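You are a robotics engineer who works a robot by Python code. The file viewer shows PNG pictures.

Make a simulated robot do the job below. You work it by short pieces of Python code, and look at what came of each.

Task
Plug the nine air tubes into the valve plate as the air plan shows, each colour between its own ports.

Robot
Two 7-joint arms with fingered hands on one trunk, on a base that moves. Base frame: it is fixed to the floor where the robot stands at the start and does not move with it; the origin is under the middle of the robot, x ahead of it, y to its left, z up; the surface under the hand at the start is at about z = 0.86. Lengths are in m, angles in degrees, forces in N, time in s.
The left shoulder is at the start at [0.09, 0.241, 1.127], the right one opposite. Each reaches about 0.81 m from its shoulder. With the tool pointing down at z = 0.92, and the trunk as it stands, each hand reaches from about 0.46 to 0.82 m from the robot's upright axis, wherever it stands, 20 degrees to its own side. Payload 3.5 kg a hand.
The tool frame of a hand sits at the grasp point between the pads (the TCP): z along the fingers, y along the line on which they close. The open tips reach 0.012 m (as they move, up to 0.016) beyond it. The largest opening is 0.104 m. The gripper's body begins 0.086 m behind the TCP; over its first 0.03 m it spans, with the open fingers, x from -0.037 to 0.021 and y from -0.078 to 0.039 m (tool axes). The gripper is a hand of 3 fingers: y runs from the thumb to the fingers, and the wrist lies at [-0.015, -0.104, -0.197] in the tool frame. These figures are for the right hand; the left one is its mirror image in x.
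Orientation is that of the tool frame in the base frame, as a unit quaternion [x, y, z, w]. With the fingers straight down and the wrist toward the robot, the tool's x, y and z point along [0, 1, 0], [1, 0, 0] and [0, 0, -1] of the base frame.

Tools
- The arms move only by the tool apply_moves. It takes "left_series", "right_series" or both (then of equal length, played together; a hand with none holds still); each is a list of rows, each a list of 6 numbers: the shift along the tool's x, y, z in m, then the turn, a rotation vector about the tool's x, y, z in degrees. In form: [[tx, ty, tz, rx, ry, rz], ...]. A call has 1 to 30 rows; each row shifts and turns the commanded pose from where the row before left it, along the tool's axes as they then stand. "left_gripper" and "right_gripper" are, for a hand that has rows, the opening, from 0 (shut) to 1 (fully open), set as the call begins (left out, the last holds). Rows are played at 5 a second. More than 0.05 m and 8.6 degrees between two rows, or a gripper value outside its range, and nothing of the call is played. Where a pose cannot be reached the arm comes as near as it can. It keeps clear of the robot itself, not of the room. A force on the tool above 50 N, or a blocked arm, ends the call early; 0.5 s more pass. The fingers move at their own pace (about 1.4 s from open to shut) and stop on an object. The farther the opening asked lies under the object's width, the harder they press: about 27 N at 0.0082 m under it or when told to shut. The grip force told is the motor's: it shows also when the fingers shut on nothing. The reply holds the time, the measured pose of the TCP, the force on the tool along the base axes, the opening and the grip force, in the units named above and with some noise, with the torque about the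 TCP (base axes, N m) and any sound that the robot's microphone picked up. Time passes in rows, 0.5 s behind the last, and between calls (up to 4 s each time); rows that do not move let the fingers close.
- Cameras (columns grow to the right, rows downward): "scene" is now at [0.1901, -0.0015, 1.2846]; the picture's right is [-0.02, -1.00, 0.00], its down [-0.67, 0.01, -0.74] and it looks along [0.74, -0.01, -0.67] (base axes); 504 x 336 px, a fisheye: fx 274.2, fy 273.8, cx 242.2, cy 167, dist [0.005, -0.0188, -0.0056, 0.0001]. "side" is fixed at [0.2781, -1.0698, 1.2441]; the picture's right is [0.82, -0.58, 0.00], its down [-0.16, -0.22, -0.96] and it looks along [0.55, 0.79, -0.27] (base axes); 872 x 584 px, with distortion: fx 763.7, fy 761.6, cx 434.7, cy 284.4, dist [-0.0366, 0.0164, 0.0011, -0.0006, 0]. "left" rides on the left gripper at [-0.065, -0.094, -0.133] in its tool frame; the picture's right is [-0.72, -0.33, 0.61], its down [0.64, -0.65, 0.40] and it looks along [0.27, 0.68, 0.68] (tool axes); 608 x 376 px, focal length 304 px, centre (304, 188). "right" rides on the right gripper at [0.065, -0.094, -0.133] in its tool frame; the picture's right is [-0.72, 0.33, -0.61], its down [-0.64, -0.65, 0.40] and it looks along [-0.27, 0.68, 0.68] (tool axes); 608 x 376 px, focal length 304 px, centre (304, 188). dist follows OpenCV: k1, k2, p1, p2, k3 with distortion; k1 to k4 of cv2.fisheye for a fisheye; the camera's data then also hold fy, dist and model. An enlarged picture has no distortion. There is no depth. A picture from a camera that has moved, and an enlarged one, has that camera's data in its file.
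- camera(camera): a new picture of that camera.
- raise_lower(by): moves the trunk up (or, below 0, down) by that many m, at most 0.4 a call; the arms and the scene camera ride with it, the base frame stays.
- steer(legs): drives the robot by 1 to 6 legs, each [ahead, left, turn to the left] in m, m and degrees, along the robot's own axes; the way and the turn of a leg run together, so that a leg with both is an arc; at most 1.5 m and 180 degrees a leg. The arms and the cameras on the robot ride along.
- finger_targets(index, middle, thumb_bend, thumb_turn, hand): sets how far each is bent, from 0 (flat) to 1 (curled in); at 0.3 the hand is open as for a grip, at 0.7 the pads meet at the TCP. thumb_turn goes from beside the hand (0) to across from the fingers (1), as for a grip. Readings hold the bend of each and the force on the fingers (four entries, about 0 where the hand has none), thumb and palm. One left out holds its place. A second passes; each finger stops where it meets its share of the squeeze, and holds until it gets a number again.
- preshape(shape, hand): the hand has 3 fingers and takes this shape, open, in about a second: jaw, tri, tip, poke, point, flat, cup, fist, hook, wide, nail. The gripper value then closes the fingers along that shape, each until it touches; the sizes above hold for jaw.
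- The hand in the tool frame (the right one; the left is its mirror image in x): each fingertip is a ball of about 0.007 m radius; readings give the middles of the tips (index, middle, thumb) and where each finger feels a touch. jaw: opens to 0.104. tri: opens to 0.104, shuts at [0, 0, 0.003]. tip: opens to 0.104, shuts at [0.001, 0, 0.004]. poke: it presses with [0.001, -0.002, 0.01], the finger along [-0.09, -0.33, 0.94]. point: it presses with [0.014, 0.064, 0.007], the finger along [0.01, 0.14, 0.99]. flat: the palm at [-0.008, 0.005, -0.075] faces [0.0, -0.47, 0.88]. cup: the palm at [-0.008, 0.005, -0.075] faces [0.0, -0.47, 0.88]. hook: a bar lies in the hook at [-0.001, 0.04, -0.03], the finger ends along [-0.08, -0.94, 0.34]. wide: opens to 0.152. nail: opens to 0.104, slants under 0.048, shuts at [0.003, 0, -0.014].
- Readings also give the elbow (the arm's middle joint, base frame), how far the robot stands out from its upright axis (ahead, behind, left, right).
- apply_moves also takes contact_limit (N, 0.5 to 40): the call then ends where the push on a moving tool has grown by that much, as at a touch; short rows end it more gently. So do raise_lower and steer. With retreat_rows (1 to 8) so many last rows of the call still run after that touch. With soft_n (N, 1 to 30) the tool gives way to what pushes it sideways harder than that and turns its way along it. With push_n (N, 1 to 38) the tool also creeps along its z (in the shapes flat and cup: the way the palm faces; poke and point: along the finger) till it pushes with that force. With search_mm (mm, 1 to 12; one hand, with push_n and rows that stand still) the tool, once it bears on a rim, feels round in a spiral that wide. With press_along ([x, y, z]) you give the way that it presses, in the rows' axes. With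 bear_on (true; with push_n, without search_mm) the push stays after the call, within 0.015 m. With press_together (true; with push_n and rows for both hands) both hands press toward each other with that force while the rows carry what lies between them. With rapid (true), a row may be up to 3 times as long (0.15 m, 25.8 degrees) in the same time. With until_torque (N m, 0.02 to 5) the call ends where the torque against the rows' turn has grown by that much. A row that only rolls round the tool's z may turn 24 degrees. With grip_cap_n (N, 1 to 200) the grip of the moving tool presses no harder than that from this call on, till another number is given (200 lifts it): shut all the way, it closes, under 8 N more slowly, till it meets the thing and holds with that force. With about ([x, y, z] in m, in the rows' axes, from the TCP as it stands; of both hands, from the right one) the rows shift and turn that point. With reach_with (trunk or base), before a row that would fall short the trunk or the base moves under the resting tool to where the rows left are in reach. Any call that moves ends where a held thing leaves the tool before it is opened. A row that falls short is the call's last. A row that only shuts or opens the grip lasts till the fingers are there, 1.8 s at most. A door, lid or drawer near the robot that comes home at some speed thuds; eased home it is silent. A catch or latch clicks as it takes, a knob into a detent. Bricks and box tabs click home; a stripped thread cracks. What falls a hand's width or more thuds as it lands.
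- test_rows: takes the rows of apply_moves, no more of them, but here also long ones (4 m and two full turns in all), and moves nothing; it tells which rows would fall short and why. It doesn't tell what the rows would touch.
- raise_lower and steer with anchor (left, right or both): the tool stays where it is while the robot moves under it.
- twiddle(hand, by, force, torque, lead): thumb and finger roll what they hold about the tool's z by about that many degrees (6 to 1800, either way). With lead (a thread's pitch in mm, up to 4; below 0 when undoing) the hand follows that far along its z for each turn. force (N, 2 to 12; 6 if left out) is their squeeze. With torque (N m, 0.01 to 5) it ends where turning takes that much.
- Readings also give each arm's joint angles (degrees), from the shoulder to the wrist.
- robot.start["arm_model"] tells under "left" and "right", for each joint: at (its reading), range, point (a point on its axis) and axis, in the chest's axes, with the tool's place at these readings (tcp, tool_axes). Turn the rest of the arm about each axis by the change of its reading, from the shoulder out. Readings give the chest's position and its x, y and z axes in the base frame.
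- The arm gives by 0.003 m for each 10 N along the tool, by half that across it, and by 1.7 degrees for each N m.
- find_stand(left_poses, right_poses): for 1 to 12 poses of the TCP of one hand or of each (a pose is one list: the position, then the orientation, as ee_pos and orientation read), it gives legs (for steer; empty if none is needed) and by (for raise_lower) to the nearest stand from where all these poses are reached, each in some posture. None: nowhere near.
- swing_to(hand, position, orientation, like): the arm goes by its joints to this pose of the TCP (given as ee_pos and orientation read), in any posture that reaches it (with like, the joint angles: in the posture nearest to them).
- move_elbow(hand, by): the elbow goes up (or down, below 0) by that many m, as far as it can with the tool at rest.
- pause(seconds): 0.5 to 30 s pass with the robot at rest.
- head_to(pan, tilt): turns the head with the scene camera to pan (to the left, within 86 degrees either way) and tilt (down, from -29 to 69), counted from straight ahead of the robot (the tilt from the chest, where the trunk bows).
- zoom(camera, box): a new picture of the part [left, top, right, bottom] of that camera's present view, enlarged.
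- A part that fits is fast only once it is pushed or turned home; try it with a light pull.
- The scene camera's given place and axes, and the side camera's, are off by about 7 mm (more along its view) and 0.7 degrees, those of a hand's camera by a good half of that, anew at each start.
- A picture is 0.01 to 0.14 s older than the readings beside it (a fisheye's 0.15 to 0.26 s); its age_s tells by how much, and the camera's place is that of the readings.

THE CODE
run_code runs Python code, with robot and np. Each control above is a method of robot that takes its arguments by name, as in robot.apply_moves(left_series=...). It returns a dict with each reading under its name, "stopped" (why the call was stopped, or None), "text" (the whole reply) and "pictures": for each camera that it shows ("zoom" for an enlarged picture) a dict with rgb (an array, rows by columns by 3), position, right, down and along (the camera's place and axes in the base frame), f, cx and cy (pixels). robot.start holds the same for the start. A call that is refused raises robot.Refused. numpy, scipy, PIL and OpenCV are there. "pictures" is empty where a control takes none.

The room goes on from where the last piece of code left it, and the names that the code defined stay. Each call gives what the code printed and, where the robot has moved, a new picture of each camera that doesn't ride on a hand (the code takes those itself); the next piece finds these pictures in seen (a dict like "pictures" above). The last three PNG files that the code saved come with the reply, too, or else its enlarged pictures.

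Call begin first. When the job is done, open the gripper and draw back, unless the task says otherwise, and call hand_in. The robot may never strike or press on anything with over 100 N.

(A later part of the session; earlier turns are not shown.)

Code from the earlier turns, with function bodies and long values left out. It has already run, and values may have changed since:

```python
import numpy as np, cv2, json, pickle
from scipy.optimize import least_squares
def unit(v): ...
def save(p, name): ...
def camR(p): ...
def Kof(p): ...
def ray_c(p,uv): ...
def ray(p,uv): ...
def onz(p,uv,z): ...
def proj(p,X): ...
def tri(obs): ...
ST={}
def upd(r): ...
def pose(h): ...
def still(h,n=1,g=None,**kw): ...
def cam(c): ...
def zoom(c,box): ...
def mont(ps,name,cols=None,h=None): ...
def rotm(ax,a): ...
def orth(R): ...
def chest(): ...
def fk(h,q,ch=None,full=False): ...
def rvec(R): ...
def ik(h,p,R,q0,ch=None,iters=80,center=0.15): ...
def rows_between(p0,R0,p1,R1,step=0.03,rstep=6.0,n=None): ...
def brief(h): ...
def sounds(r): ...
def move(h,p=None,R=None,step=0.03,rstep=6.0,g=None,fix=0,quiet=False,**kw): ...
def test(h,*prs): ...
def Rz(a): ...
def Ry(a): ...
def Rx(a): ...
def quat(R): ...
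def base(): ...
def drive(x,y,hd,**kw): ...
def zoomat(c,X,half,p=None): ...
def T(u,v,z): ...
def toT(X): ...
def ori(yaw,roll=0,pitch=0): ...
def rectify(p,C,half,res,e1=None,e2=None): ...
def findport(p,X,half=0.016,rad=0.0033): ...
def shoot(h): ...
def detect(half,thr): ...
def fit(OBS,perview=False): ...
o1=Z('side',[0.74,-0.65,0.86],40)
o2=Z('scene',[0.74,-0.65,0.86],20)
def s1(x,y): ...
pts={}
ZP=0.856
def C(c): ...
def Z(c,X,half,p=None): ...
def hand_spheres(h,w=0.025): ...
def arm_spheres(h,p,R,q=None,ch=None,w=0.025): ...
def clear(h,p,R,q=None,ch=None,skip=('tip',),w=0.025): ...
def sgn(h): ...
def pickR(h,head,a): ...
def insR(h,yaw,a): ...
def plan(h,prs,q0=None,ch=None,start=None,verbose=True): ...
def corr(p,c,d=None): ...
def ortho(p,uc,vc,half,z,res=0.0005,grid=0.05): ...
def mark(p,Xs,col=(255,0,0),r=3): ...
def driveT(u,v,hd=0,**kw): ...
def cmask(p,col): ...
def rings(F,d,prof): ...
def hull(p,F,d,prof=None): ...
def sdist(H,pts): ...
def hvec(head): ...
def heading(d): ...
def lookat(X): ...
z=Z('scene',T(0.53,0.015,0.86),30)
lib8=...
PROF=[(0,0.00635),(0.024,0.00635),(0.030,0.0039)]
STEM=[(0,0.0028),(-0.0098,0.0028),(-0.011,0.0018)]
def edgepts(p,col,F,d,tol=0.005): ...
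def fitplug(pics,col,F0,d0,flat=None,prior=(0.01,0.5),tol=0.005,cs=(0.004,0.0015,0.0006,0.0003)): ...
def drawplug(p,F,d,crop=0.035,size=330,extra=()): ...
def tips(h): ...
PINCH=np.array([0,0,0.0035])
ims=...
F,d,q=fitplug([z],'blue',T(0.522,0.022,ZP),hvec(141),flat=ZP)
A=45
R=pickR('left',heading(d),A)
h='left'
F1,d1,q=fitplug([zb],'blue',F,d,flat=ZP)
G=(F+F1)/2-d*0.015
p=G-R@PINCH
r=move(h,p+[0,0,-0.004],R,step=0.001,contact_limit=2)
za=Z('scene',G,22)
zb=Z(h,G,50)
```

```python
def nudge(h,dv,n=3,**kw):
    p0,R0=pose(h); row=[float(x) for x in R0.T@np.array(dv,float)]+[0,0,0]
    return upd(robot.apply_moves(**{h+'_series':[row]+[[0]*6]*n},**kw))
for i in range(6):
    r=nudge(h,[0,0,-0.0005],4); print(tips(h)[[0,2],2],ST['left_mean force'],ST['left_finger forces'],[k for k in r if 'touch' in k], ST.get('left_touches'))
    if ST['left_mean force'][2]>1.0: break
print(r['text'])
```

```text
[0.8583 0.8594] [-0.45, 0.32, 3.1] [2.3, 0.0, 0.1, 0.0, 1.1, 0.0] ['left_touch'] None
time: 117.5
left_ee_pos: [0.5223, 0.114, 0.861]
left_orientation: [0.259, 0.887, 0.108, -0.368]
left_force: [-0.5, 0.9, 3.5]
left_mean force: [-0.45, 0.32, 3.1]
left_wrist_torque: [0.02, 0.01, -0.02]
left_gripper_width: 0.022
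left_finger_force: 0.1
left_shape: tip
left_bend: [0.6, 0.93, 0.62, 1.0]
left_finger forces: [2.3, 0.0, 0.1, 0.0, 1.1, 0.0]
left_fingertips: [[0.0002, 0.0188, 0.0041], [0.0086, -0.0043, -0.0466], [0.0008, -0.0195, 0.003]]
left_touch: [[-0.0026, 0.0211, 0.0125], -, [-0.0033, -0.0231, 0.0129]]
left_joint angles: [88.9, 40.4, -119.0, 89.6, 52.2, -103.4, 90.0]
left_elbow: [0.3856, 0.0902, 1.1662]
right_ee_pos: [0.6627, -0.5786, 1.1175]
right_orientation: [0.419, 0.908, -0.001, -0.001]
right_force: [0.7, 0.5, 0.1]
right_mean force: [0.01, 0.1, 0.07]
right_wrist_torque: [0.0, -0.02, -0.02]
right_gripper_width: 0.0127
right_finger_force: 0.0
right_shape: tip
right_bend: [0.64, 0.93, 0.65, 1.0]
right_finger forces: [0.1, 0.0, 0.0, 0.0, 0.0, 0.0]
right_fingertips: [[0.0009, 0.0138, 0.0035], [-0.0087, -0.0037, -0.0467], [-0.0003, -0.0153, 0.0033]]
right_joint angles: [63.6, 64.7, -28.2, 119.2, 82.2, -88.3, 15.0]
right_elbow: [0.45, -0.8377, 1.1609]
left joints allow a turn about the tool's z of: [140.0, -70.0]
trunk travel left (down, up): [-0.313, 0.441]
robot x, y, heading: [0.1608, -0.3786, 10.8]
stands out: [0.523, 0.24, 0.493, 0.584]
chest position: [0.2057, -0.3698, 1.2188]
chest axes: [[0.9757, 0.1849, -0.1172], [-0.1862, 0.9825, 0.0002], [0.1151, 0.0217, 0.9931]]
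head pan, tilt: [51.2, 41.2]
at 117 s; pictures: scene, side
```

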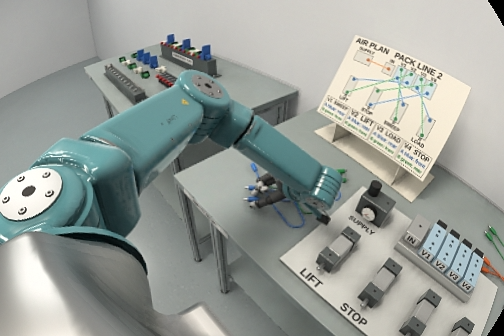

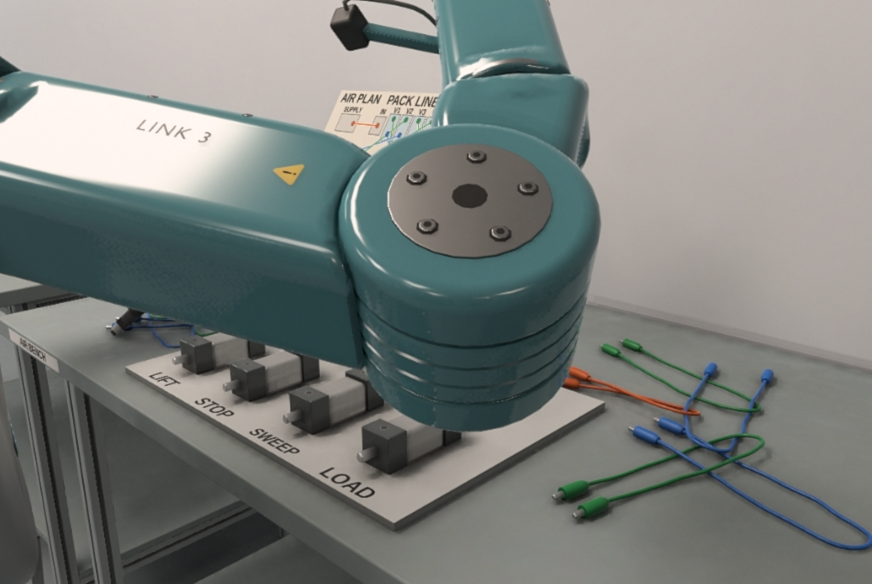

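```python
nudge(h,[0,0,0.0003],1)
r=still(h,8,g=0.0,grip_cap_n=12)
def hs(h): return f"w={ST[h+'_gripper_width']} ff={ST[h+'_finger_force']} F={ST.get(h+'_mean force')} ffs={ST[h+'_finger forces']} tips={ST[h+'_fingertips'][0]},{ST[h+'_fingertips'][2]} touch={r.get(h+'_touch')}"
print(hs(h))
za=Z('scene',G,22); zb=Z(h,G,50)
p0,R0=pose(h)
r=move(h,p0+[0,0,0.03],R0,step=0.006); r=still(h,3); print(hs(h))
G2=G+[0,0,0.03]
zc=Z('scene',G2,22); zd=Z(h,G2,50)
F2,d2,q=fitplug([zc,zd],'blue',F+[0,0,0.03],d); p1,R1=pose(h); print(R1.T@(F2-p1),R1.T@d2,q)
mont([za,zb,drawplug(zc,F2,d2),drawplug(zd,F2,d2)],'a.png')
```

```text
w=0.0049 ff=11.7 F=[0.31, 0.21, 2.47] ffs=[14.6, 0.0, 0.0, 0.1, 12.3, 0.1] tips=[-0.001, 0.0089, 0.0053],[-0.0001, -0.0115, 0.0031] touch=[[-0.0016, 0.0062, 0.006], None, [0.0004, -0.0071, 0.0026]]
w=0.0032 ff=5.4 F=[0.16, -0.36, -0.08] ffs=[5.6, 0.0, 0.0, 0.0, 6.2, 0.0] tips=[-0.0006, 0.0094, 0.0046],[-0.0013, -0.014, 0.0031] touch=[[-0.0025, 0.0044, 0.0061], None, [-0.0013, -0.007, 0.0035]]
[0.0055 0.0022 0.016 ] [0.6493 0.1307 0.7493] [(165, 0.41), (260, 0.63)]
at 123 s; pictures: scene, side, a.png
```

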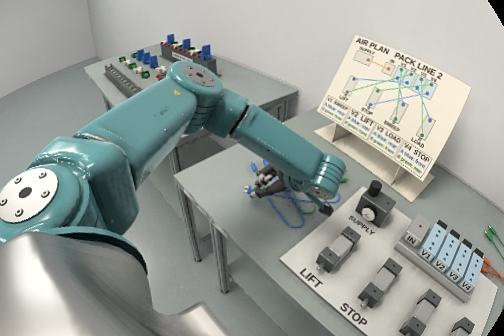

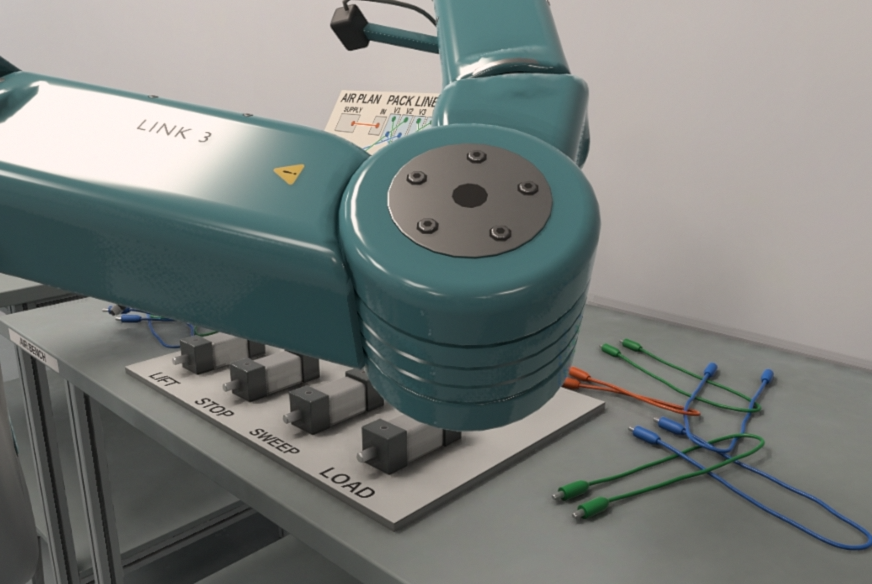

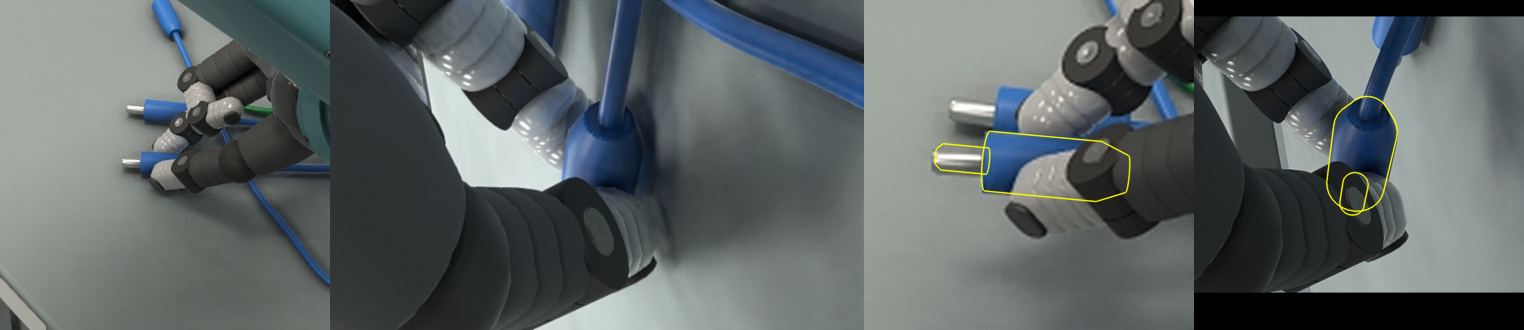

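```python
for i in range(3):
    r=upd(robot.pause(seconds=4)); print(hs(h))
zc=Z('scene',G2,22); zd=Z(h,G2,50)
F2,d2,q=fitplug([zc,zd],'blue',F2,d2,tol=0.002); p1,R1=pose(h); print(R1.T@(F2-p1),R1.T@d2,q)
mont([drawplug(zc,F2,d2),drawplug(zd,F2,d2)],'a.png')
```

```text
w=0.0032 ff=5.6 F=[0.19, -0.05, -0.14] ffs=[5.6, 0.0, 0.0, 0.1, 6.2, 0.1] tips=[-0.0006, 0.0094, 0.0046],[-0.0013, -0.014, 0.0031] touch=[[-0.0021, 0.0053, 0.0056], None, [-0.0016, -0.0069, 0.0041]]
w=0.0029 ff=5.7 F=[0.01, 0.1, -0.1] ffs=[6.2, 0.1, 0.0, 0.0, 6.4, 0.0] tips=[-0.0006, 0.0094, 0.0046],[-0.0008, -0.0134, 0.0033] touch=[[-0.0018, 0.0046, 0.0069], None, [-0.001, -0.0069, 0.0041]]
w=0.0034 ff=5.8 F=[-0.02, -0.16, -0.22] ffs=[6.1, 0.0, 0.0, 0.0, 6.4, 0.0] tips=[-0.0006, 0.0094, 0.0046],[0.0003, -0.013, 0.0029] touch=[[-0.0019, 0.0049, 0.0058], None, [-0.0005, -0.0074, 0.0035]]
[0.0051 0.002  0.0162] [0.6401 0.1084 0.7606] [(168, 0.42), (260, 0.64)]
at 135 s; pictures: scene, side, a.png
```

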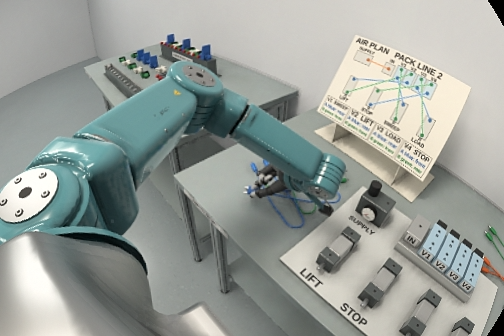

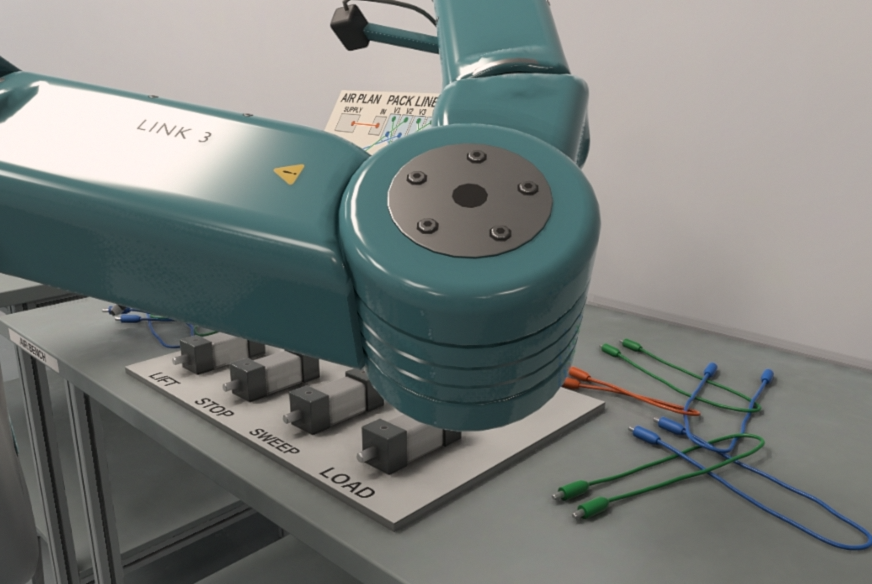

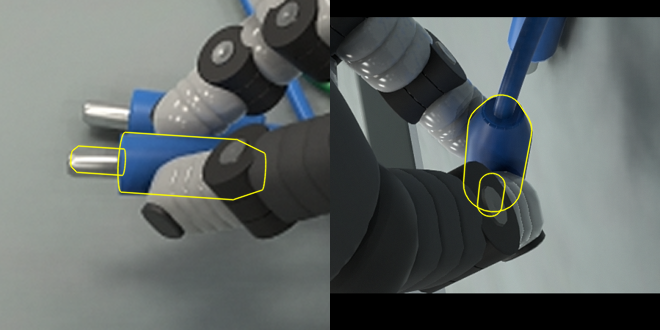

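```python
Ft=R1.T@(F2-p1); dt=R1.T@d2
p0,R0=pose(h)
Ri=insR(h,0,45); pi=T(0.56,-0.06,1.02)
plan(h,[(p0+[0,0,0.09],R0),(pi,Ri)])
r=move(h,p0+[0,0,0.09],R0,step=0.015); print(hs(h))
za=Z('scene',T(0.6,0,0.9),80)
r=move(h,pi,Ri,step=0.015,rstep=5); r=still(h,3); print(hs(h),brief(h))
zb=Z('scene',T(0.6,0,0.92),80)
mont([za,zb,C('left')],'a.png',h=504)
```

```text
err 0.0000 margin 1 (0.0664, 'cam', 'cyl0') [ 104.   46. -117.  101.   58. -114.   84.]
err 0.0000 margin 6 (0.1339, 'fing', 'table') [ 90.  89. -96. 105. 130. -33.   5.]
off left 0.003 0.1 []
w=0.0034 ff=5.4 F=[-0.02, -0.16, -0.22] ffs=[6.0, 0.0, 0.1, 0.1, 6.3, 0.0] tips=[-0.0006, 0.0094, 0.0046],[0.0003, -0.013, 0.0029] touch=[[-0.0026, 0.0054, 0.0064], None, [-0.0014, -0.0075, 0.0046]]
off left 0.0037 0.2 []
w=0.0 ff=8.1 F=[0.22, 0.27, -0.22] ffs=[0.1, 0.1, 0.0, 0.0, 0.0, 0.0] tips=[-0.0019, 0.0025, 0.0026],[0.0001, -0.0075, 0.0024] touch=None left p=[0.5605 0.0448 1.019 ] z=[ 0.13 -0.69 -0.71] y=[0.98 0.18 0.  ] F=[-0.7, 0.2, 0.0] w=0.0 ff=8.1 q=[98.5, 89.0, -104.9, 105.2, 130.0, -32.4, 4.3]
at 142 s; pictures: scene, side, a.png
```

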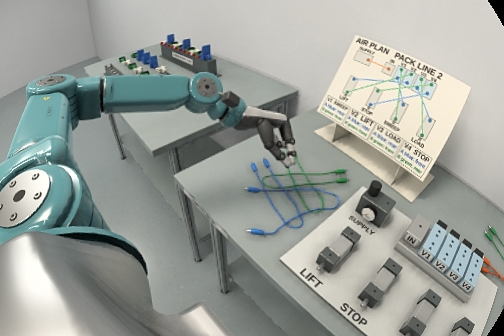

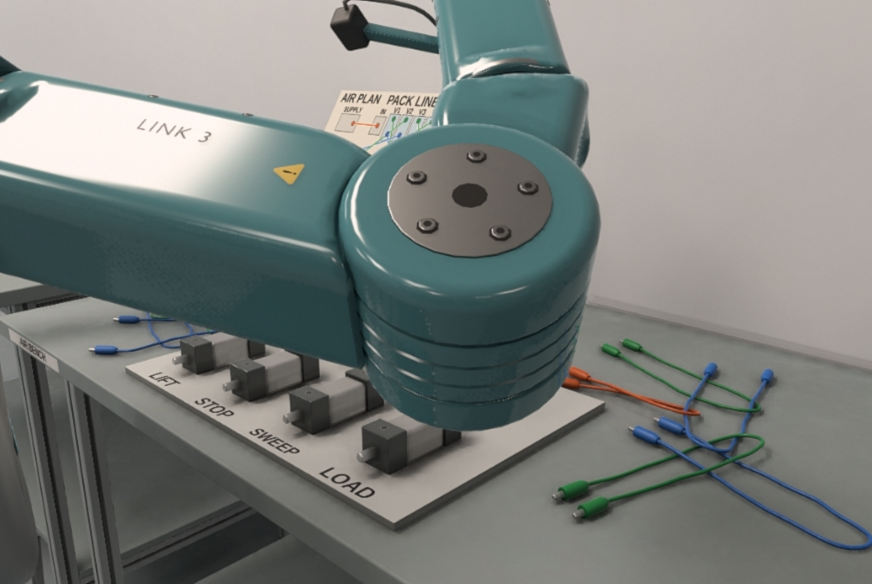

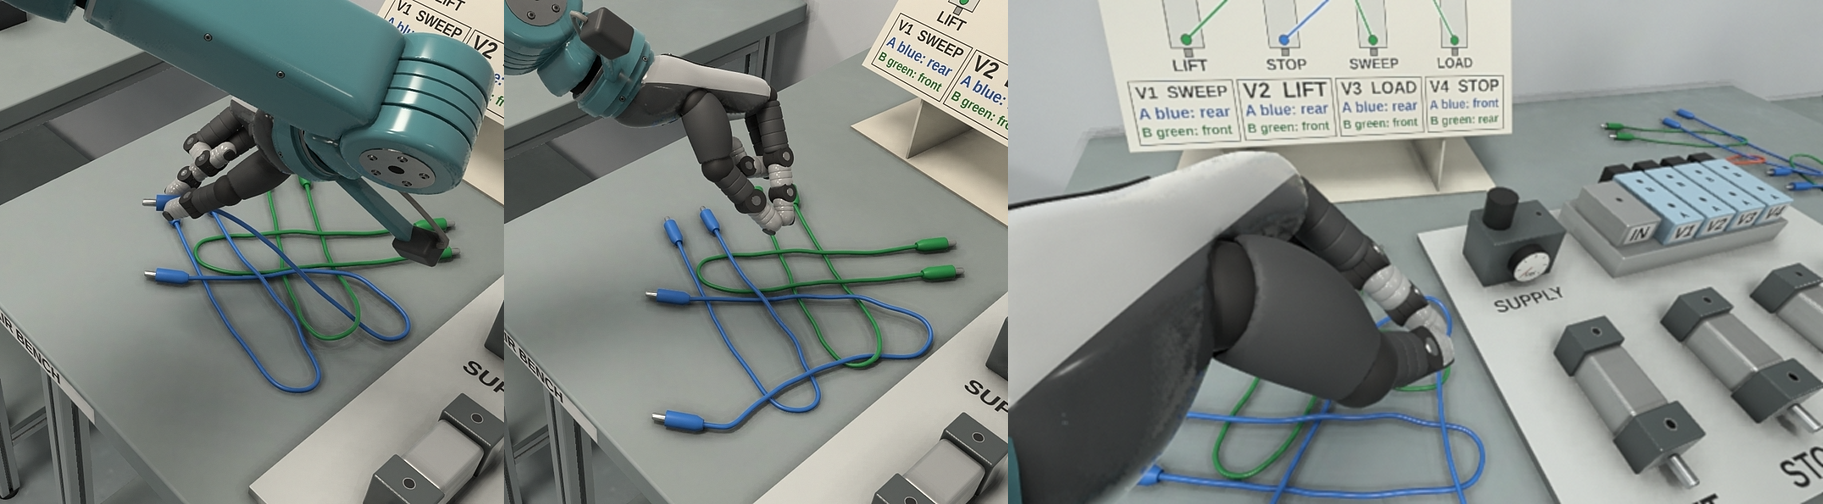

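```python
X=T(0.50,-0.33,1.17); R=ori(-90,-32,0); print(toT(R.T))
plan(h,[(T(0.55,-0.15,1.1),ori(-30,-40,0)),(X,R)]); print(test(h,(T(0.55,-0.15,1.1),ori(-30,-40,0)),(X,R)))
move(h,T(0.55,-0.15,1.1),ori(-30,-40,0),g=0.3); move(h,X,R); lookat(X)
ims=[]
for sh,g in [('nail',0.25),('nail',0.12),('tip',0.12),('jaw',0.12)]:
    if ST['left_shape']!=sh: upd(robot.preshape(shape=sh,hand=h))
    still(h,7,g=g); print(sh,ST['left_gripper_width'],ST['left_fingertips'])
    ims.append(mark(Z('scene',pose(h)[0]+R@[0,0,-0.02],35),list(tips(h))+[pose(h)[0]],r=2))
mont(ims,'a.png',cols=2)
```

```text
[[ 0.848   0.     -0.5299]
 [ 0.     -1.      0.    ]
 [-0.5299 -0.     -0.848 ]]
err 0.0000 margin 32 (0.1886, 'thumb', 'table') [ 99.  73. -89. 100. 132. -58.  -0.]
err 0.0000 margin 23 (0.2069, 'mid', 'knob') [ 99.  29. -72.  80. 134. -92. -19.]
every row is in reach
left fingertips at the last pose, as now bent (base frame): [[0.551, -0.234, 1.168], [0.591, -0.221, 1.214], [0.551, -0.224, 1.168]]
off left 0.0041 0.4 []
nail 0.0263 [[-0.0016, 0.0198, -0.0136], [0.0093, -0.0029, -0.0482], [-0.0024, -0.0211, -0.0154]]
nail 0.0123 [[-0.0029, 0.0125, -0.0139], [0.0089, -0.004, -0.0472], [-0.0031, -0.0148, -0.015]]
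tip 0.0103 [[-0.0017, 0.0131, 0.0036], [0.0088, -0.0036, -0.0462], [-0.0003, -0.0139, 0.0035]]
jaw 0.0112 [[-0.0057, 0.0135, 0.0039], [0.0107, 0.013, 0.0041], [0.0003, -0.014, 0.0035]]
at 163 s; pictures: scene, side, a.png
```

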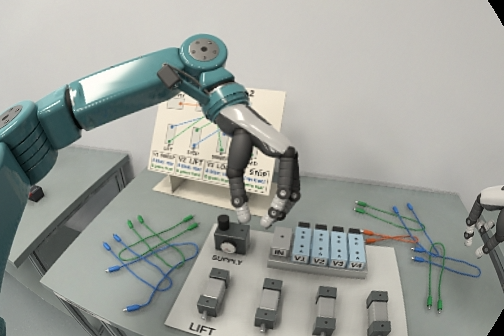

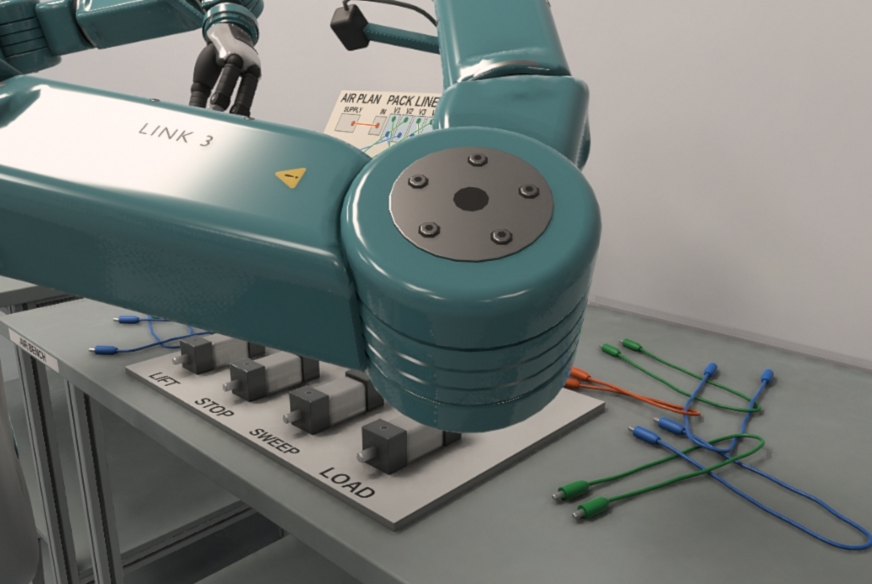

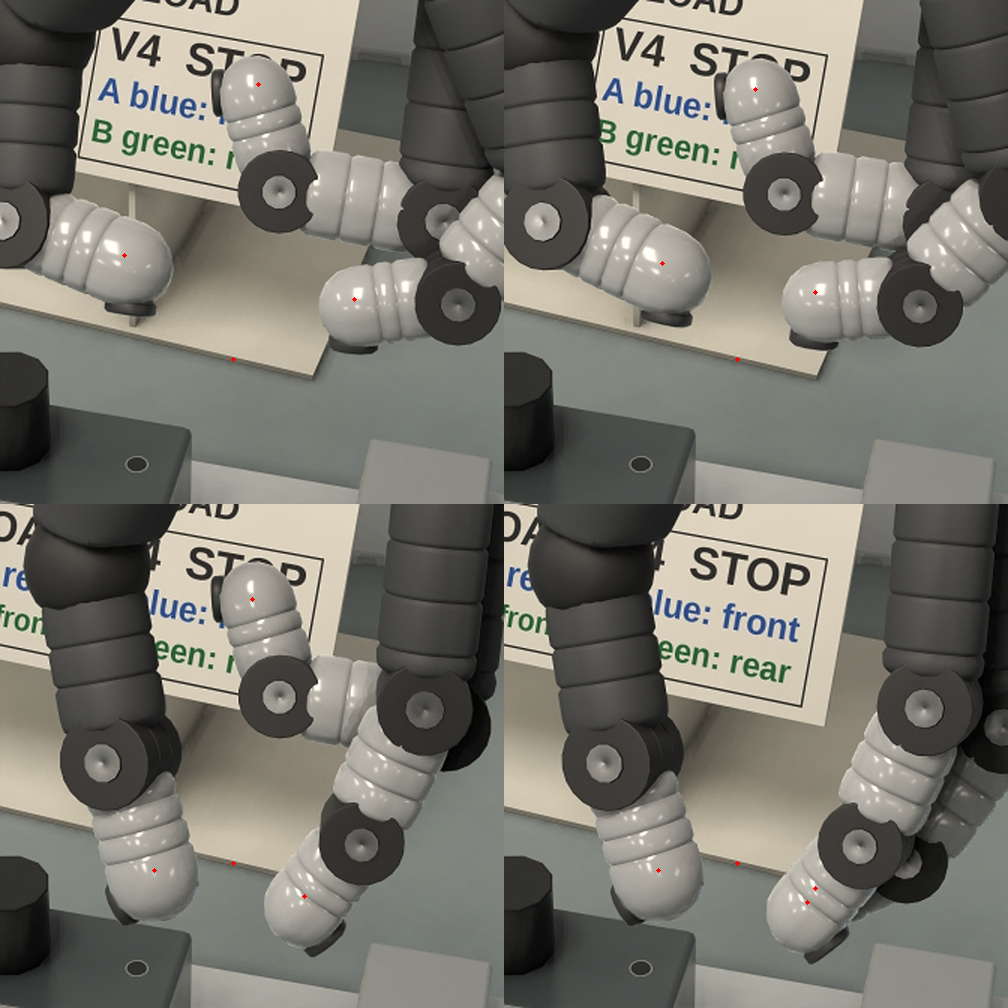

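```python
lib9 = r'''
def nudge(h,dv,n=3,**kw):
    p0,R0=pose(h); row=[float(x) for x in R0.T@np.array(dv,float)]+[0,0,0]
    return upd(robot.apply_moves(**{h+'_series':[row]+[[0]*6]*n},**kw))
_upd0=upd if 'LAST' not in globals() else _upd0
LAST={}
def upd(r):
    LAST.clear(); LAST.update(r); return _upd0(r)
def hs(h):
    return f"t={ST['time']} w={ST[h+'_gripper_width']} ff={ST[h+'_finger_force']} F={LAST.get(h+'_mean force',ST[h+'_force'])} ffs={ST[h+'_finger forces'][:2]+ST[h+'_finger forces'][4:5]} tips={ST[h+'_fingertips'][0]},{ST[h+'_fingertips'][2]} touch={LAST.get(h+'_touch')}"
def pinch(h,shape=None):
    shape=shape or ST[h+'_shape']
    return {'tip':np.array([0,0,0.0035]),'nail':np.array([0.003*sgn(h),0,-0.0145]),'jaw':np.array([-0.001*sgn(h),0,0.0035]),'tri':np.array([0,0,0.004])}[shape]
def locate(col,u,v,head,z=ZP,half=26,look=True,tol=0.008):
    "u,v: about the middle of the sleeve"
    M=T(u,v,z)
    if look: lookat(M)
    p=Z('scene',M,half); d=hvec(head)
    F,d,q=fitplug([p],col,M+d*0.015,d,flat=z,tol=tol); F,d,q=fitplug([p],col,F,d,flat=z,tol=0.002)
    print('plug',toT(F-d*0.015),round(heading(d),1),q)
    return F,d,drawplug(p,F,d)
def hover(h,col,F,d,a,s=0.014,g=0.22,high=0.1,flip=False):
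    R=pickR(h,heading(d),a) if not flip else pickR(h,heading(d)+180,-a)
    p=F-d*s-R@pinch(h)
    if high: move(h,p+[0,0,high],R,g=g,quiet=True)
    move(h,p+[0,0,0.03],R,g=g,fix=1)
    zb=Z(h,F-d*0.015,55); F1,d1,q=fitplug([zb],col,F,d,flat=F[2],tol=0.004)
    print('hand cam diff',toT(F1-F),round(heading(d1)-heading(d),1),q)
    if q[0][1]>0.55 and np.linalg.norm(F1-F)<0.005: F=(F+F1)/2
    return F-d*s-R@pinch(h),R,drawplug(zb,F1,d1)
def touchdown(h,p,R,lim=2.5):
    move(h,p+[0,0,0.008],R,fix=1)
    r=move(h,p+[0,0,-0.003],R,step=0.001,contact_limit=lim,quiet=True)
    print('down',bool(r['stopped']),tips(h)[[0,2],2]); return r
def handzoom(h,half=45):
    p,R=pose(h); X=p+R@pinch(h)
    c=dict(position=np.array([0.065*sgn(h),-0.094,-0.133]))
    box=[304-half*1.617+(-16 if h=='right' else 16),250-half,304+half*1.617+(-16 if h=='right' else 16),250+half]
    return corr(zoom(h,box),h)
'''
open('lib9.py','w').write(lib9); exec(lib9)
upd(robot.preshape(shape='tip',hand=h))
move(h,T(0.55,-0.1,1.1),ori(-30,0,0),g=0.22)
F,d,im1=locate('blue',0.617,0.11,70)
R=pickR(h,heading(d),45); p=F-d*0.014-R@pinch(h)
plan(h,[(p+[0,0,0.1],R),(p,R)]); print(test(h,(p+[0,0,0.1],R),(p,R)))
mont([im1],'a.png')
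```

```text
plug [0.6173 0.107  0.856 ] 66.6 [(159, 0.9)]
err 0.0000 margin 25 (0.1256, 'fing', 'table') [  88.   81. -102.  109.   22.  -46.   24.]
err 0.0000 margin 37 (0.0299, 'mid', 'table') [ 71.  73. -99.  98.   3. -41.  42.]
every row is in reach
left fingertips at the last pose, as now bent (base frame): [[0.603, 0.217, 0.854], [0.576, 0.194, 0.897], [0.566, 0.226, 0.855]]
at 168 s; pictures: scene, side, a.png
```

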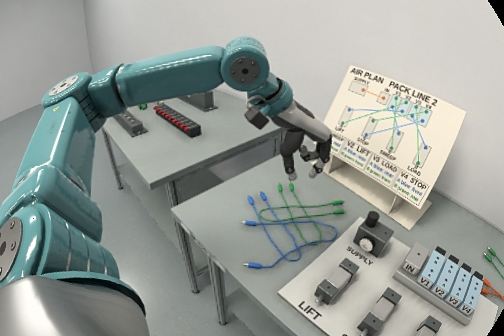

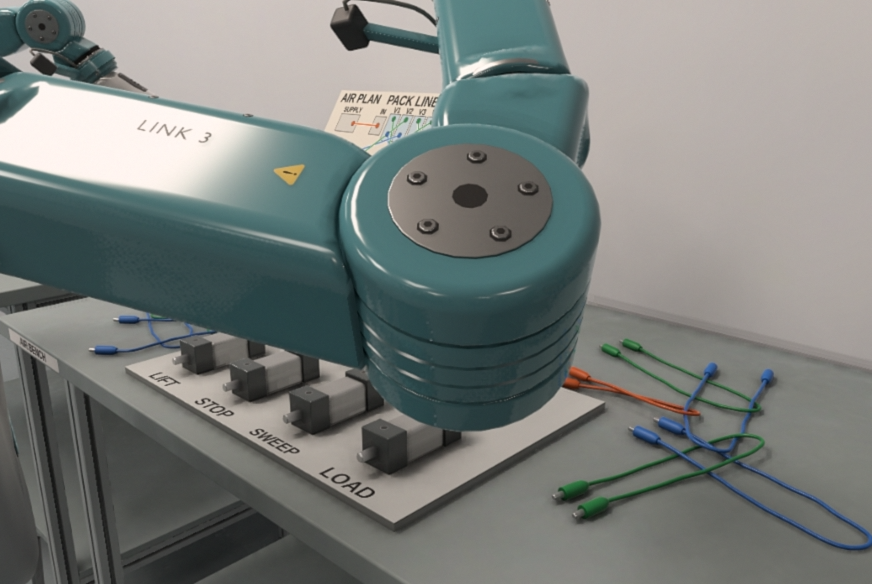

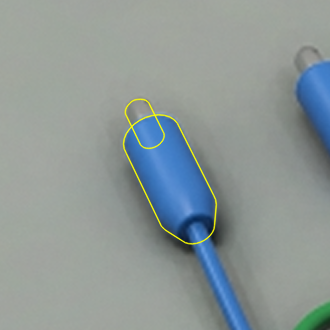

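```python
p,R,im2=hover(h,'blue',F,d,45)
touchdown(h,p,R); nudge(h,[0,0,-0.0004],2); print(hs(h))
still(h,10,g=0.0,grip_cap_n=4); print(hs(h))
ims=[handzoom(h)]
p0,R0=pose(h); move(h,p0+[0,0,0.012],R0,step=0.004); still(h,2); print(hs(h)); ims.append(handzoom(h))
def cen(p,col):
    m=cmask(p,col).astype(np.uint8); m=cv2.morphologyEx(m,cv2.MORPH_OPEN,np.ones((35,35),np.uint8)); yy,xx=np.nonzero(m); return (round(xx.mean(),1),round(yy.mean(),1),len(xx)) if len(xx) else None
for i in range(4):
    upd(robot.pause(seconds=8)); ims.append(handzoom(h)); print(hs(h))
print([cen(i,'blue') for i in ims], ims[0]['f']/0.17/1000)
mont(ims,'a.png',cols=3,h=250)
```

```text
hand cam diff [ 0.0014 -0.0001  0.    ] -0.2 [(260, 0.93)]
down True [0.8572 0.8588]
t=176.7 w=0.023 ff=0.0 F=[-0.02, -0.47, 0.54] ffs=[0.0, 0.1, 0.5] tips=[0.0001, 0.0186, 0.0042],[0.0005, -0.0181, 0.0029] touch=[None, None, [-0.003, -0.0228, 0.0117]]
t=179.2 w=0.0067 ff=4.4 F=[0.24, 0.0, 1.83] ffs=[5.9, 0.0, 4.2] tips=[-0.0008, 0.0109, 0.0041],[0.0003, -0.0122, 0.0027] touch=[[-0.0021, 0.0074, 0.0073], None, [-0.001, -0.006, 0.0052]]
t=180.9 w=0.0045 ff=2.8 F=[0.37, -0.36, -0.22] ffs=[3.4, 0.1, 3.1] tips=[0.0007, 0.0114, 0.0051],[0.0003, -0.0122, 0.0027] touch=[[-0.0018, 0.0068, 0.0044], None, [-0.0011, -0.0056, 0.0052]]
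t=188.9 w=0.0045 ff=3.2 F=[0.07, -0.12, -0.21] ffs=[3.4, 0.1, 3.2] tips=[0.0007, 0.0114, 0.0051],[0.0003, -0.0122, 0.0027] touch=[[-0.0003, 0.0076, 0.0049], None, [-0.0012, -0.0054, 0.0048]]
t=196.9 w=0.0045 ff=3.4 F=[-0.12, -0.02, -0.12] ffs=[3.5, 0.0, 3.2] tips=[0.0007, 0.0114, 0.0051],[0.0003, -0.0122, 0.0027] touch=[[-0.0006, 0.0063, 0.0043], None, [-0.001, -0.0057, 0.0052]]
t=204.9 w=0.0045 ff=3.2 F=[0.04, -0.08, -0.04] ffs=[3.3, 0.0, 3.2] tips=[0.0007, 0.0114, 0.0051],[0.0003, -0.0122, 0.0027] touch=[[-0.0008, 0.0067, 0.0055], None, [-0.0011, -0.0064, 0.005]]
t=212.9 w=0.0045 ff=3.0 F=[-0.01, -0.07, -0.18] ffs=[3.4, 0.0, 3.2] tips=[0.0007, 0.0114, 0.0051],[0.0003, -0.0122, 0.0027] touch=[[-0.0014, 0.0075, 0.0048], None, [-0.0013, -0.0056, 0.0044]]
[(np.float64(305.5), np.float64(145.5), 9774), (np.float64(297.1), np.float64(108.6), 13718), (np.float64(296.8), np.float64(108.6), 13658), (np.float64(296.8), np.float64(108.8), 13581), (np.float64(296.8), np.float64(108.7), 13623), (np.float64(296.8), np.float64(108.8), 13580)] 7.474117647058822
at 213 s; pictures: scene, side, a.png
```

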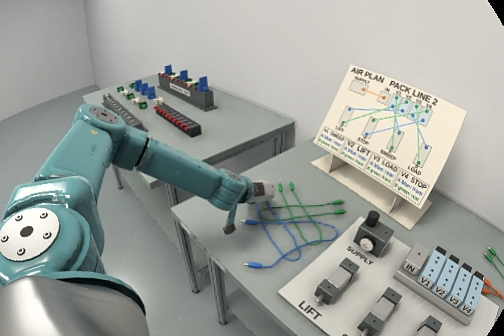

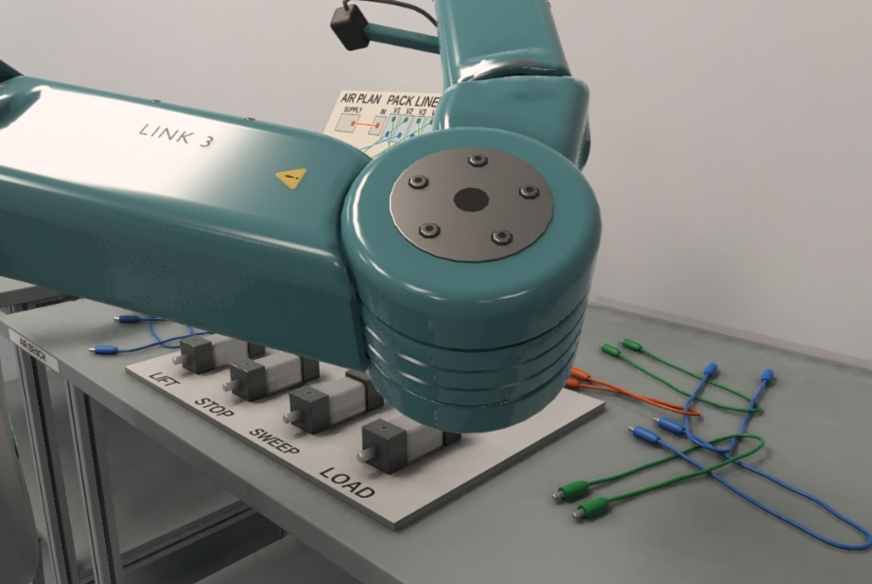

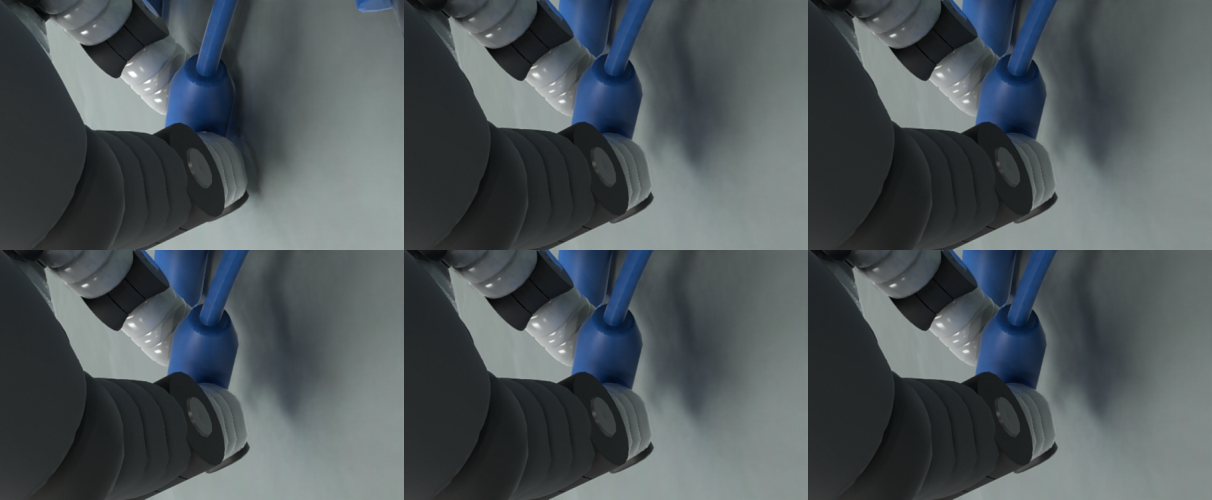

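```python
p0,R0=pose(h); move(h,p0+[0,0,0.04],R0,step=0.01); ims=[handzoom(h)]; print(hs(h))
p0,R0=pose(h)
for k in range(1,6):
    r=move(h,p0,R0@Ry(-18*k),rstep=4.5,quiet=True); still(h,2); ims.append(handzoom(h)); print(hs(h),r['stopped'])
    if ST['left_finger forces'][0]<1: break
mont(ims,'a.png',cols=3,h=250)
save(Z('scene',pose(h)[0],45),'b.png')
```

```text
t=214.3 w=0.0045 ff=2.7 F=[0.1, -0.6, -0.8] ffs=[3.3, 0.0, 3.2] tips=[0.0007, 0.0114, 0.0051],[0.0003, -0.0122, 0.0027] touch=[[-0.0007, 0.0064, 0.004], None, [-0.0007, -0.0064, 0.0053]]
t=216.4 w=0.0045 ff=2.9 F=[0.04, 0.07, -0.31] ffs=[3.3, 0.1, 3.1] tips=[0.0009, 0.0112, 0.0045],[0.0003, -0.0122, 0.0027] touch=[[-0.0004, 0.0061, 0.0054], None, [-0.0008, -0.006, 0.0055]] None
t=218.8 w=0.0045 ff=2.9 F=[0.17, 0.02, 0.23] ffs=[3.2, 0.0, 3.0] tips=[0.0009, 0.0112, 0.0045],[0.0003, -0.0122, 0.0027] touch=[[-0.0009, 0.0055, 0.0052], None, [-0.0006, -0.0064, 0.0047]] None
t=220.6 w=0.0045 ff=2.7 F=[0.0, 0.09, -0.17] ffs=[3.1, 0.0, 3.1] tips=[0.0003, 0.0107, 0.0051],[0.0003, -0.0122, 0.0027] touch=[[-0.0016, 0.0061, 0.005], None, [-0.0017, -0.0058, 0.0049]] None
t=222.9 w=0.0045 ff=2.4 F=[0.22, 0.06, 0.08] ffs=[3.2, 0.1, 2.9] tips=[0.0003, 0.0107, 0.0051],[0.0003, -0.0122, 0.0027] touch=[[-0.0009, 0.0055, 0.0052], None, [-0.001, -0.0065, 0.0048]] None
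t=224.0 w=0.0045 ff=2.4 F=[-0.01, -0.14, -0.27] ffs=[3.1, 0.1, 2.9] tips=[0.0003, 0.0107, 0.0051],[0.0003, -0.0122, 0.0027] touch=[[-0.0008, 0.0062, 0.0046], None, [-0.0013, -0.0067, 0.0051]] None
at 225 s; pictures: scene, side, a.png, b.png
```

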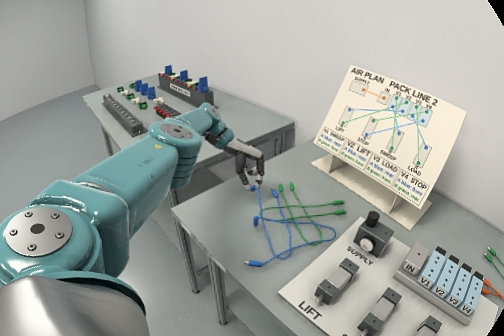

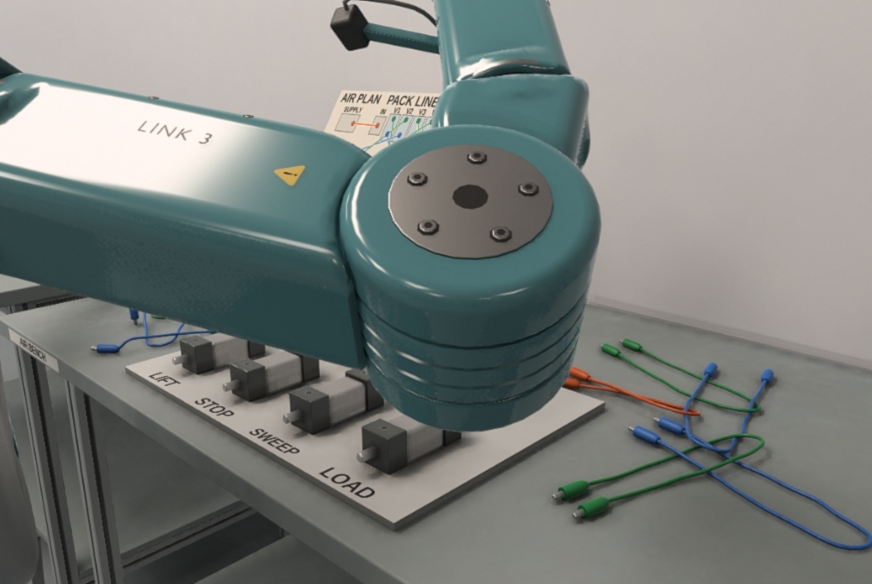

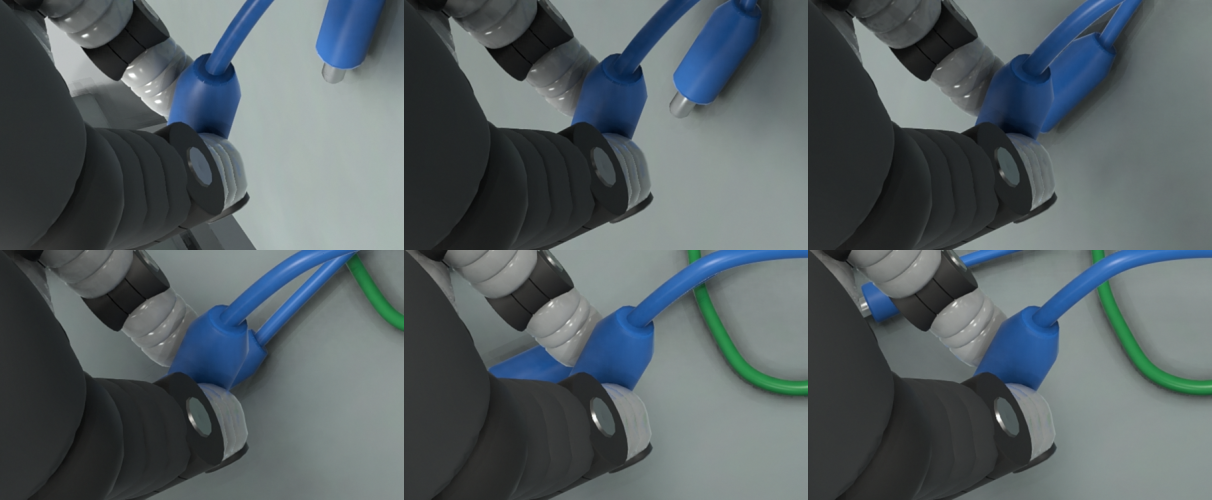

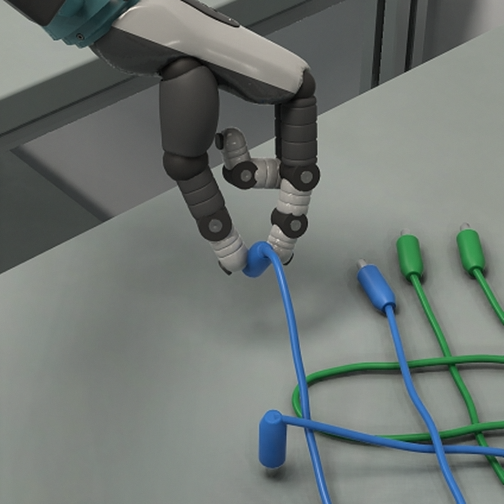

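```python
def inhand(h,pics,col,Ft,dt,tol=0.006):
    p,R=pose(h); F,d,q=fitplug(pics,col,p+R@Ft,R@dt,tol=tol); F,d,q=fitplug(pics,col,F,d,tol=0.002,cs=(0.0015,0.0006,0.0003))
    Ft=R.T@(F-p); dt=R.T@d; c=pinch(h); s=(Ft-c)@dt; off=Ft-s*dt-c; n=unit(np.cross([0,1.,0],dt))*sgn(h)
    print('in hand: a=%.0f ytilt=%.0f s=%.1f off=%.1f offy=%.1f tilt=%.0f'%(np.degrees(np.arctan2(dt[2],-sgn(h)*dt[0])),np.degrees(np.arcsin(dt[1])),s*1000,off@n*1000,off[1]*1000,np.degrees(np.arccos(-d[2]))),q)
    return F,d,Ft,dt
def guess(h,a,s=0.014,off=0.002):
    a=np.radians(a); dt=np.array([-sgn(h)*np.cos(a),0,np.sin(a)]); n=np.array([sgn(h)*np.sin(a),0,np.cos(a)])
    return pinch(h)+dt*s+n*off,dt
pics=[Z('scene',pose(h)[0],22),handzoom(h)]
F,d,Ft,dt=inhand(h,pics,'blue',*guess(h,25))
ims=[drawplug(p_,F,d,size=250) for p_ in pics]
move(h,p0-[0,0,0.02],R0@Ry(-30),rstep=4.5,step=0.005,quiet=True)
for cap in (6,9,13,18):
    still(h,10,g=0.0,grip_cap_n=cap); upd(robot.pause(seconds=4)); ims.append(handzoom(h)); print(cap,hs(h))
    if ST['left_finger forces'][0]<1: break
mont(ims,'a.png',cols=3,h=250)
```

```text
in hand: a=27 ytilt=0 s=9.8 off=3.9 offy=2.3 tilt=38 [(118, 0.68), (260, 0.42)]
6 t=233.2 w=0.0044 ff=2.9 F=[0.05, -0.04, -0.28] ffs=[3.2, 0.0, 3.0] tips=[0.0003, 0.0107, 0.0051],[0.0003, -0.0122, 0.0027] touch=[[-0.0004, 0.0056, 0.005], None, [-0.001, -0.0056, 0.0045]]
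9 t=239.2 w=0.0061 ff=4.1 F=[0.13, 0.04, -0.24] ffs=[4.3, 0.0, 4.2] tips=[-0.0011, 0.011, 0.0036],[0.0004, -0.0107, 0.0025] touch=[[-0.0009, 0.0066, 0.0054], None, [-0.0016, -0.0062, 0.0053]]
13 t=245.3 w=0.0066 ff=6.0 F=[0.04, 0.07, -0.18] ffs=[6.1, 0.0, 6.1] tips=[-0.0005, 0.0106, 0.0039],[0.0004, -0.0107, 0.0025] touch=[[-0.0015, 0.0058, 0.0049], None, [-0.001, -0.0065, 0.0038]]
18 t=251.4 w=0.0062 ff=7.4 F=[-0.11, 0.14, -0.25] ffs=[8.1, 0.0, 8.1] tips=[-0.0016, 0.0095, 0.0041],[0.0004, -0.0107, 0.0025] touch=[[-0.0017, 0.0065, 0.0053], None, [-0.0003, -0.0066, 0.0037]]
at 251 s; pictures: scene, side, a.png
```

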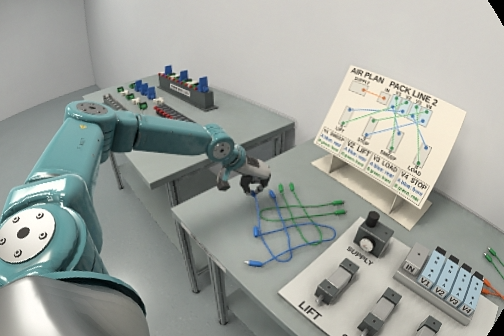

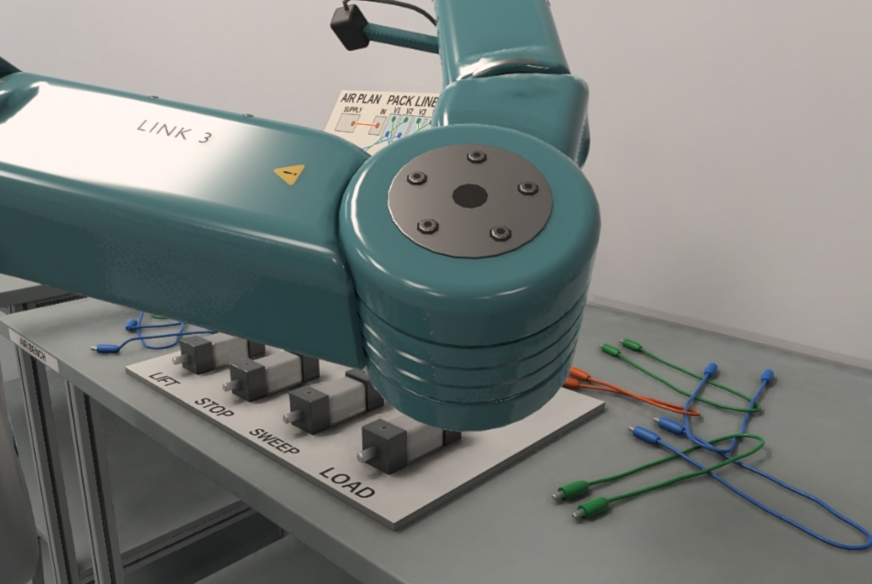

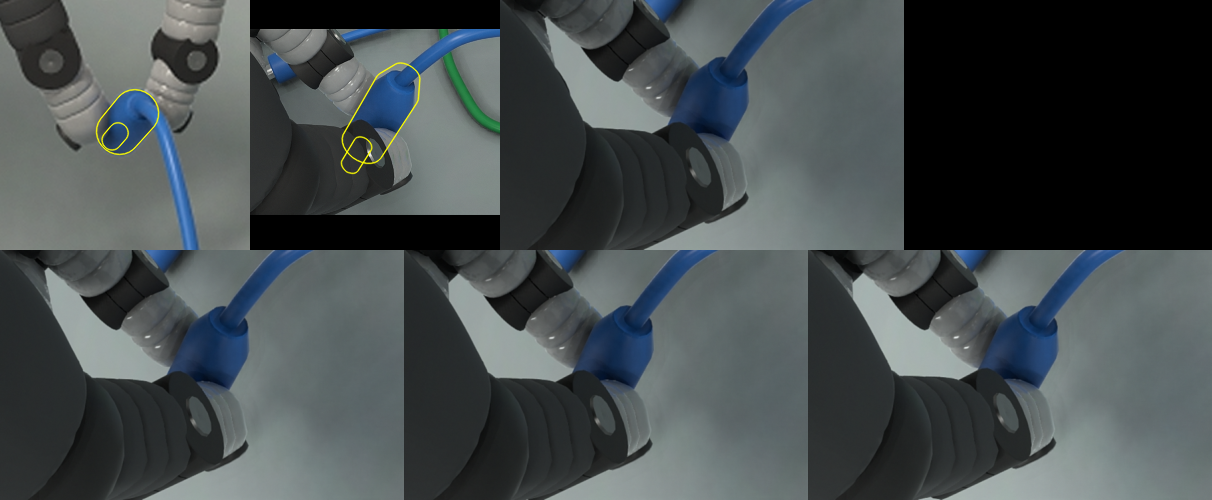

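```python
ims=[]
for cap in (27,200):
    still(h,10,g=0.0,grip_cap_n=cap); upd(robot.pause(seconds=5)); ims.append(handzoom(h)); print(cap,hs(h))
    if ST['left_finger forces'][0]<1: break
else:
    move(h,p0,R0@Ry(-60),rstep=4.5,step=0.005,quiet=True); still(h,2); ims.append(handzoom(h)); print(hs(h))
    for k in (85,110):
        move(h,p0,R0@Ry(-k),rstep=4.5,step=0.005,quiet=True); still(h,2); ims.append(handzoom(h)); print(hs(h))
ims.append(Z('scene',pose(h)[0],30))
mont(ims,'a.png',cols=3,h=250)
```

```text
27 t=258.5 w=0.0057 ff=11.5 F=[-0.05, 0.26, -0.27] ffs=[11.4, 0.0, 11.2] tips=[-0.0016, 0.0095, 0.0041],[-0.0015, -0.0103, 0.003] touch=[[-0.0016, 0.0058, 0.005], None, [-0.0016, -0.0053, 0.0043]]
200 t=265.6 w=0.0057 ff=12.1 F=[-0.05, 0.09, -0.17] ffs=[11.4, 0.0, 11.2] tips=[-0.0016, 0.0095, 0.0041],[-0.0015, -0.0103, 0.003] touch=[[-0.0018, 0.0064, 0.0057], None, [-0.0024, -0.0047, 0.004]]
t=268.0 w=0.0058 ff=12.3 F=[-0.02, -0.32, 0.01] ffs=[11.1, 0.0, 11.3] tips=[-0.0016, 0.0095, 0.0041],[-0.001, -0.0104, 0.0033] touch=[[-0.0008, 0.0065, 0.0044], None, [-0.0009, -0.0061, 0.0036]]
t=269.9 w=0.0051 ff=12.7 F=[-0.23, 0.25, -0.23] ffs=[11.3, 0.0, 11.1] tips=[-0.0012, 0.0102, 0.0047],[0.0, -0.0113, 0.0027] touch=[[-0.0012, 0.0068, 0.005], None, [-0.0009, -0.0061, 0.004]]
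t=271.0 w=0.0051 ff=12.0 F=[0.14, -0.17, 0.06] ffs=[11.1, 0.0, 11.2] tips=[-0.0012, 0.0102, 0.0047],[0.0, -0.0113, 0.0027] touch=[[-0.0014, 0.0065, 0.0053], None, [0.0, -0.0066, 0.0043]]
at 271 s; pictures: scene, side, a.png
```

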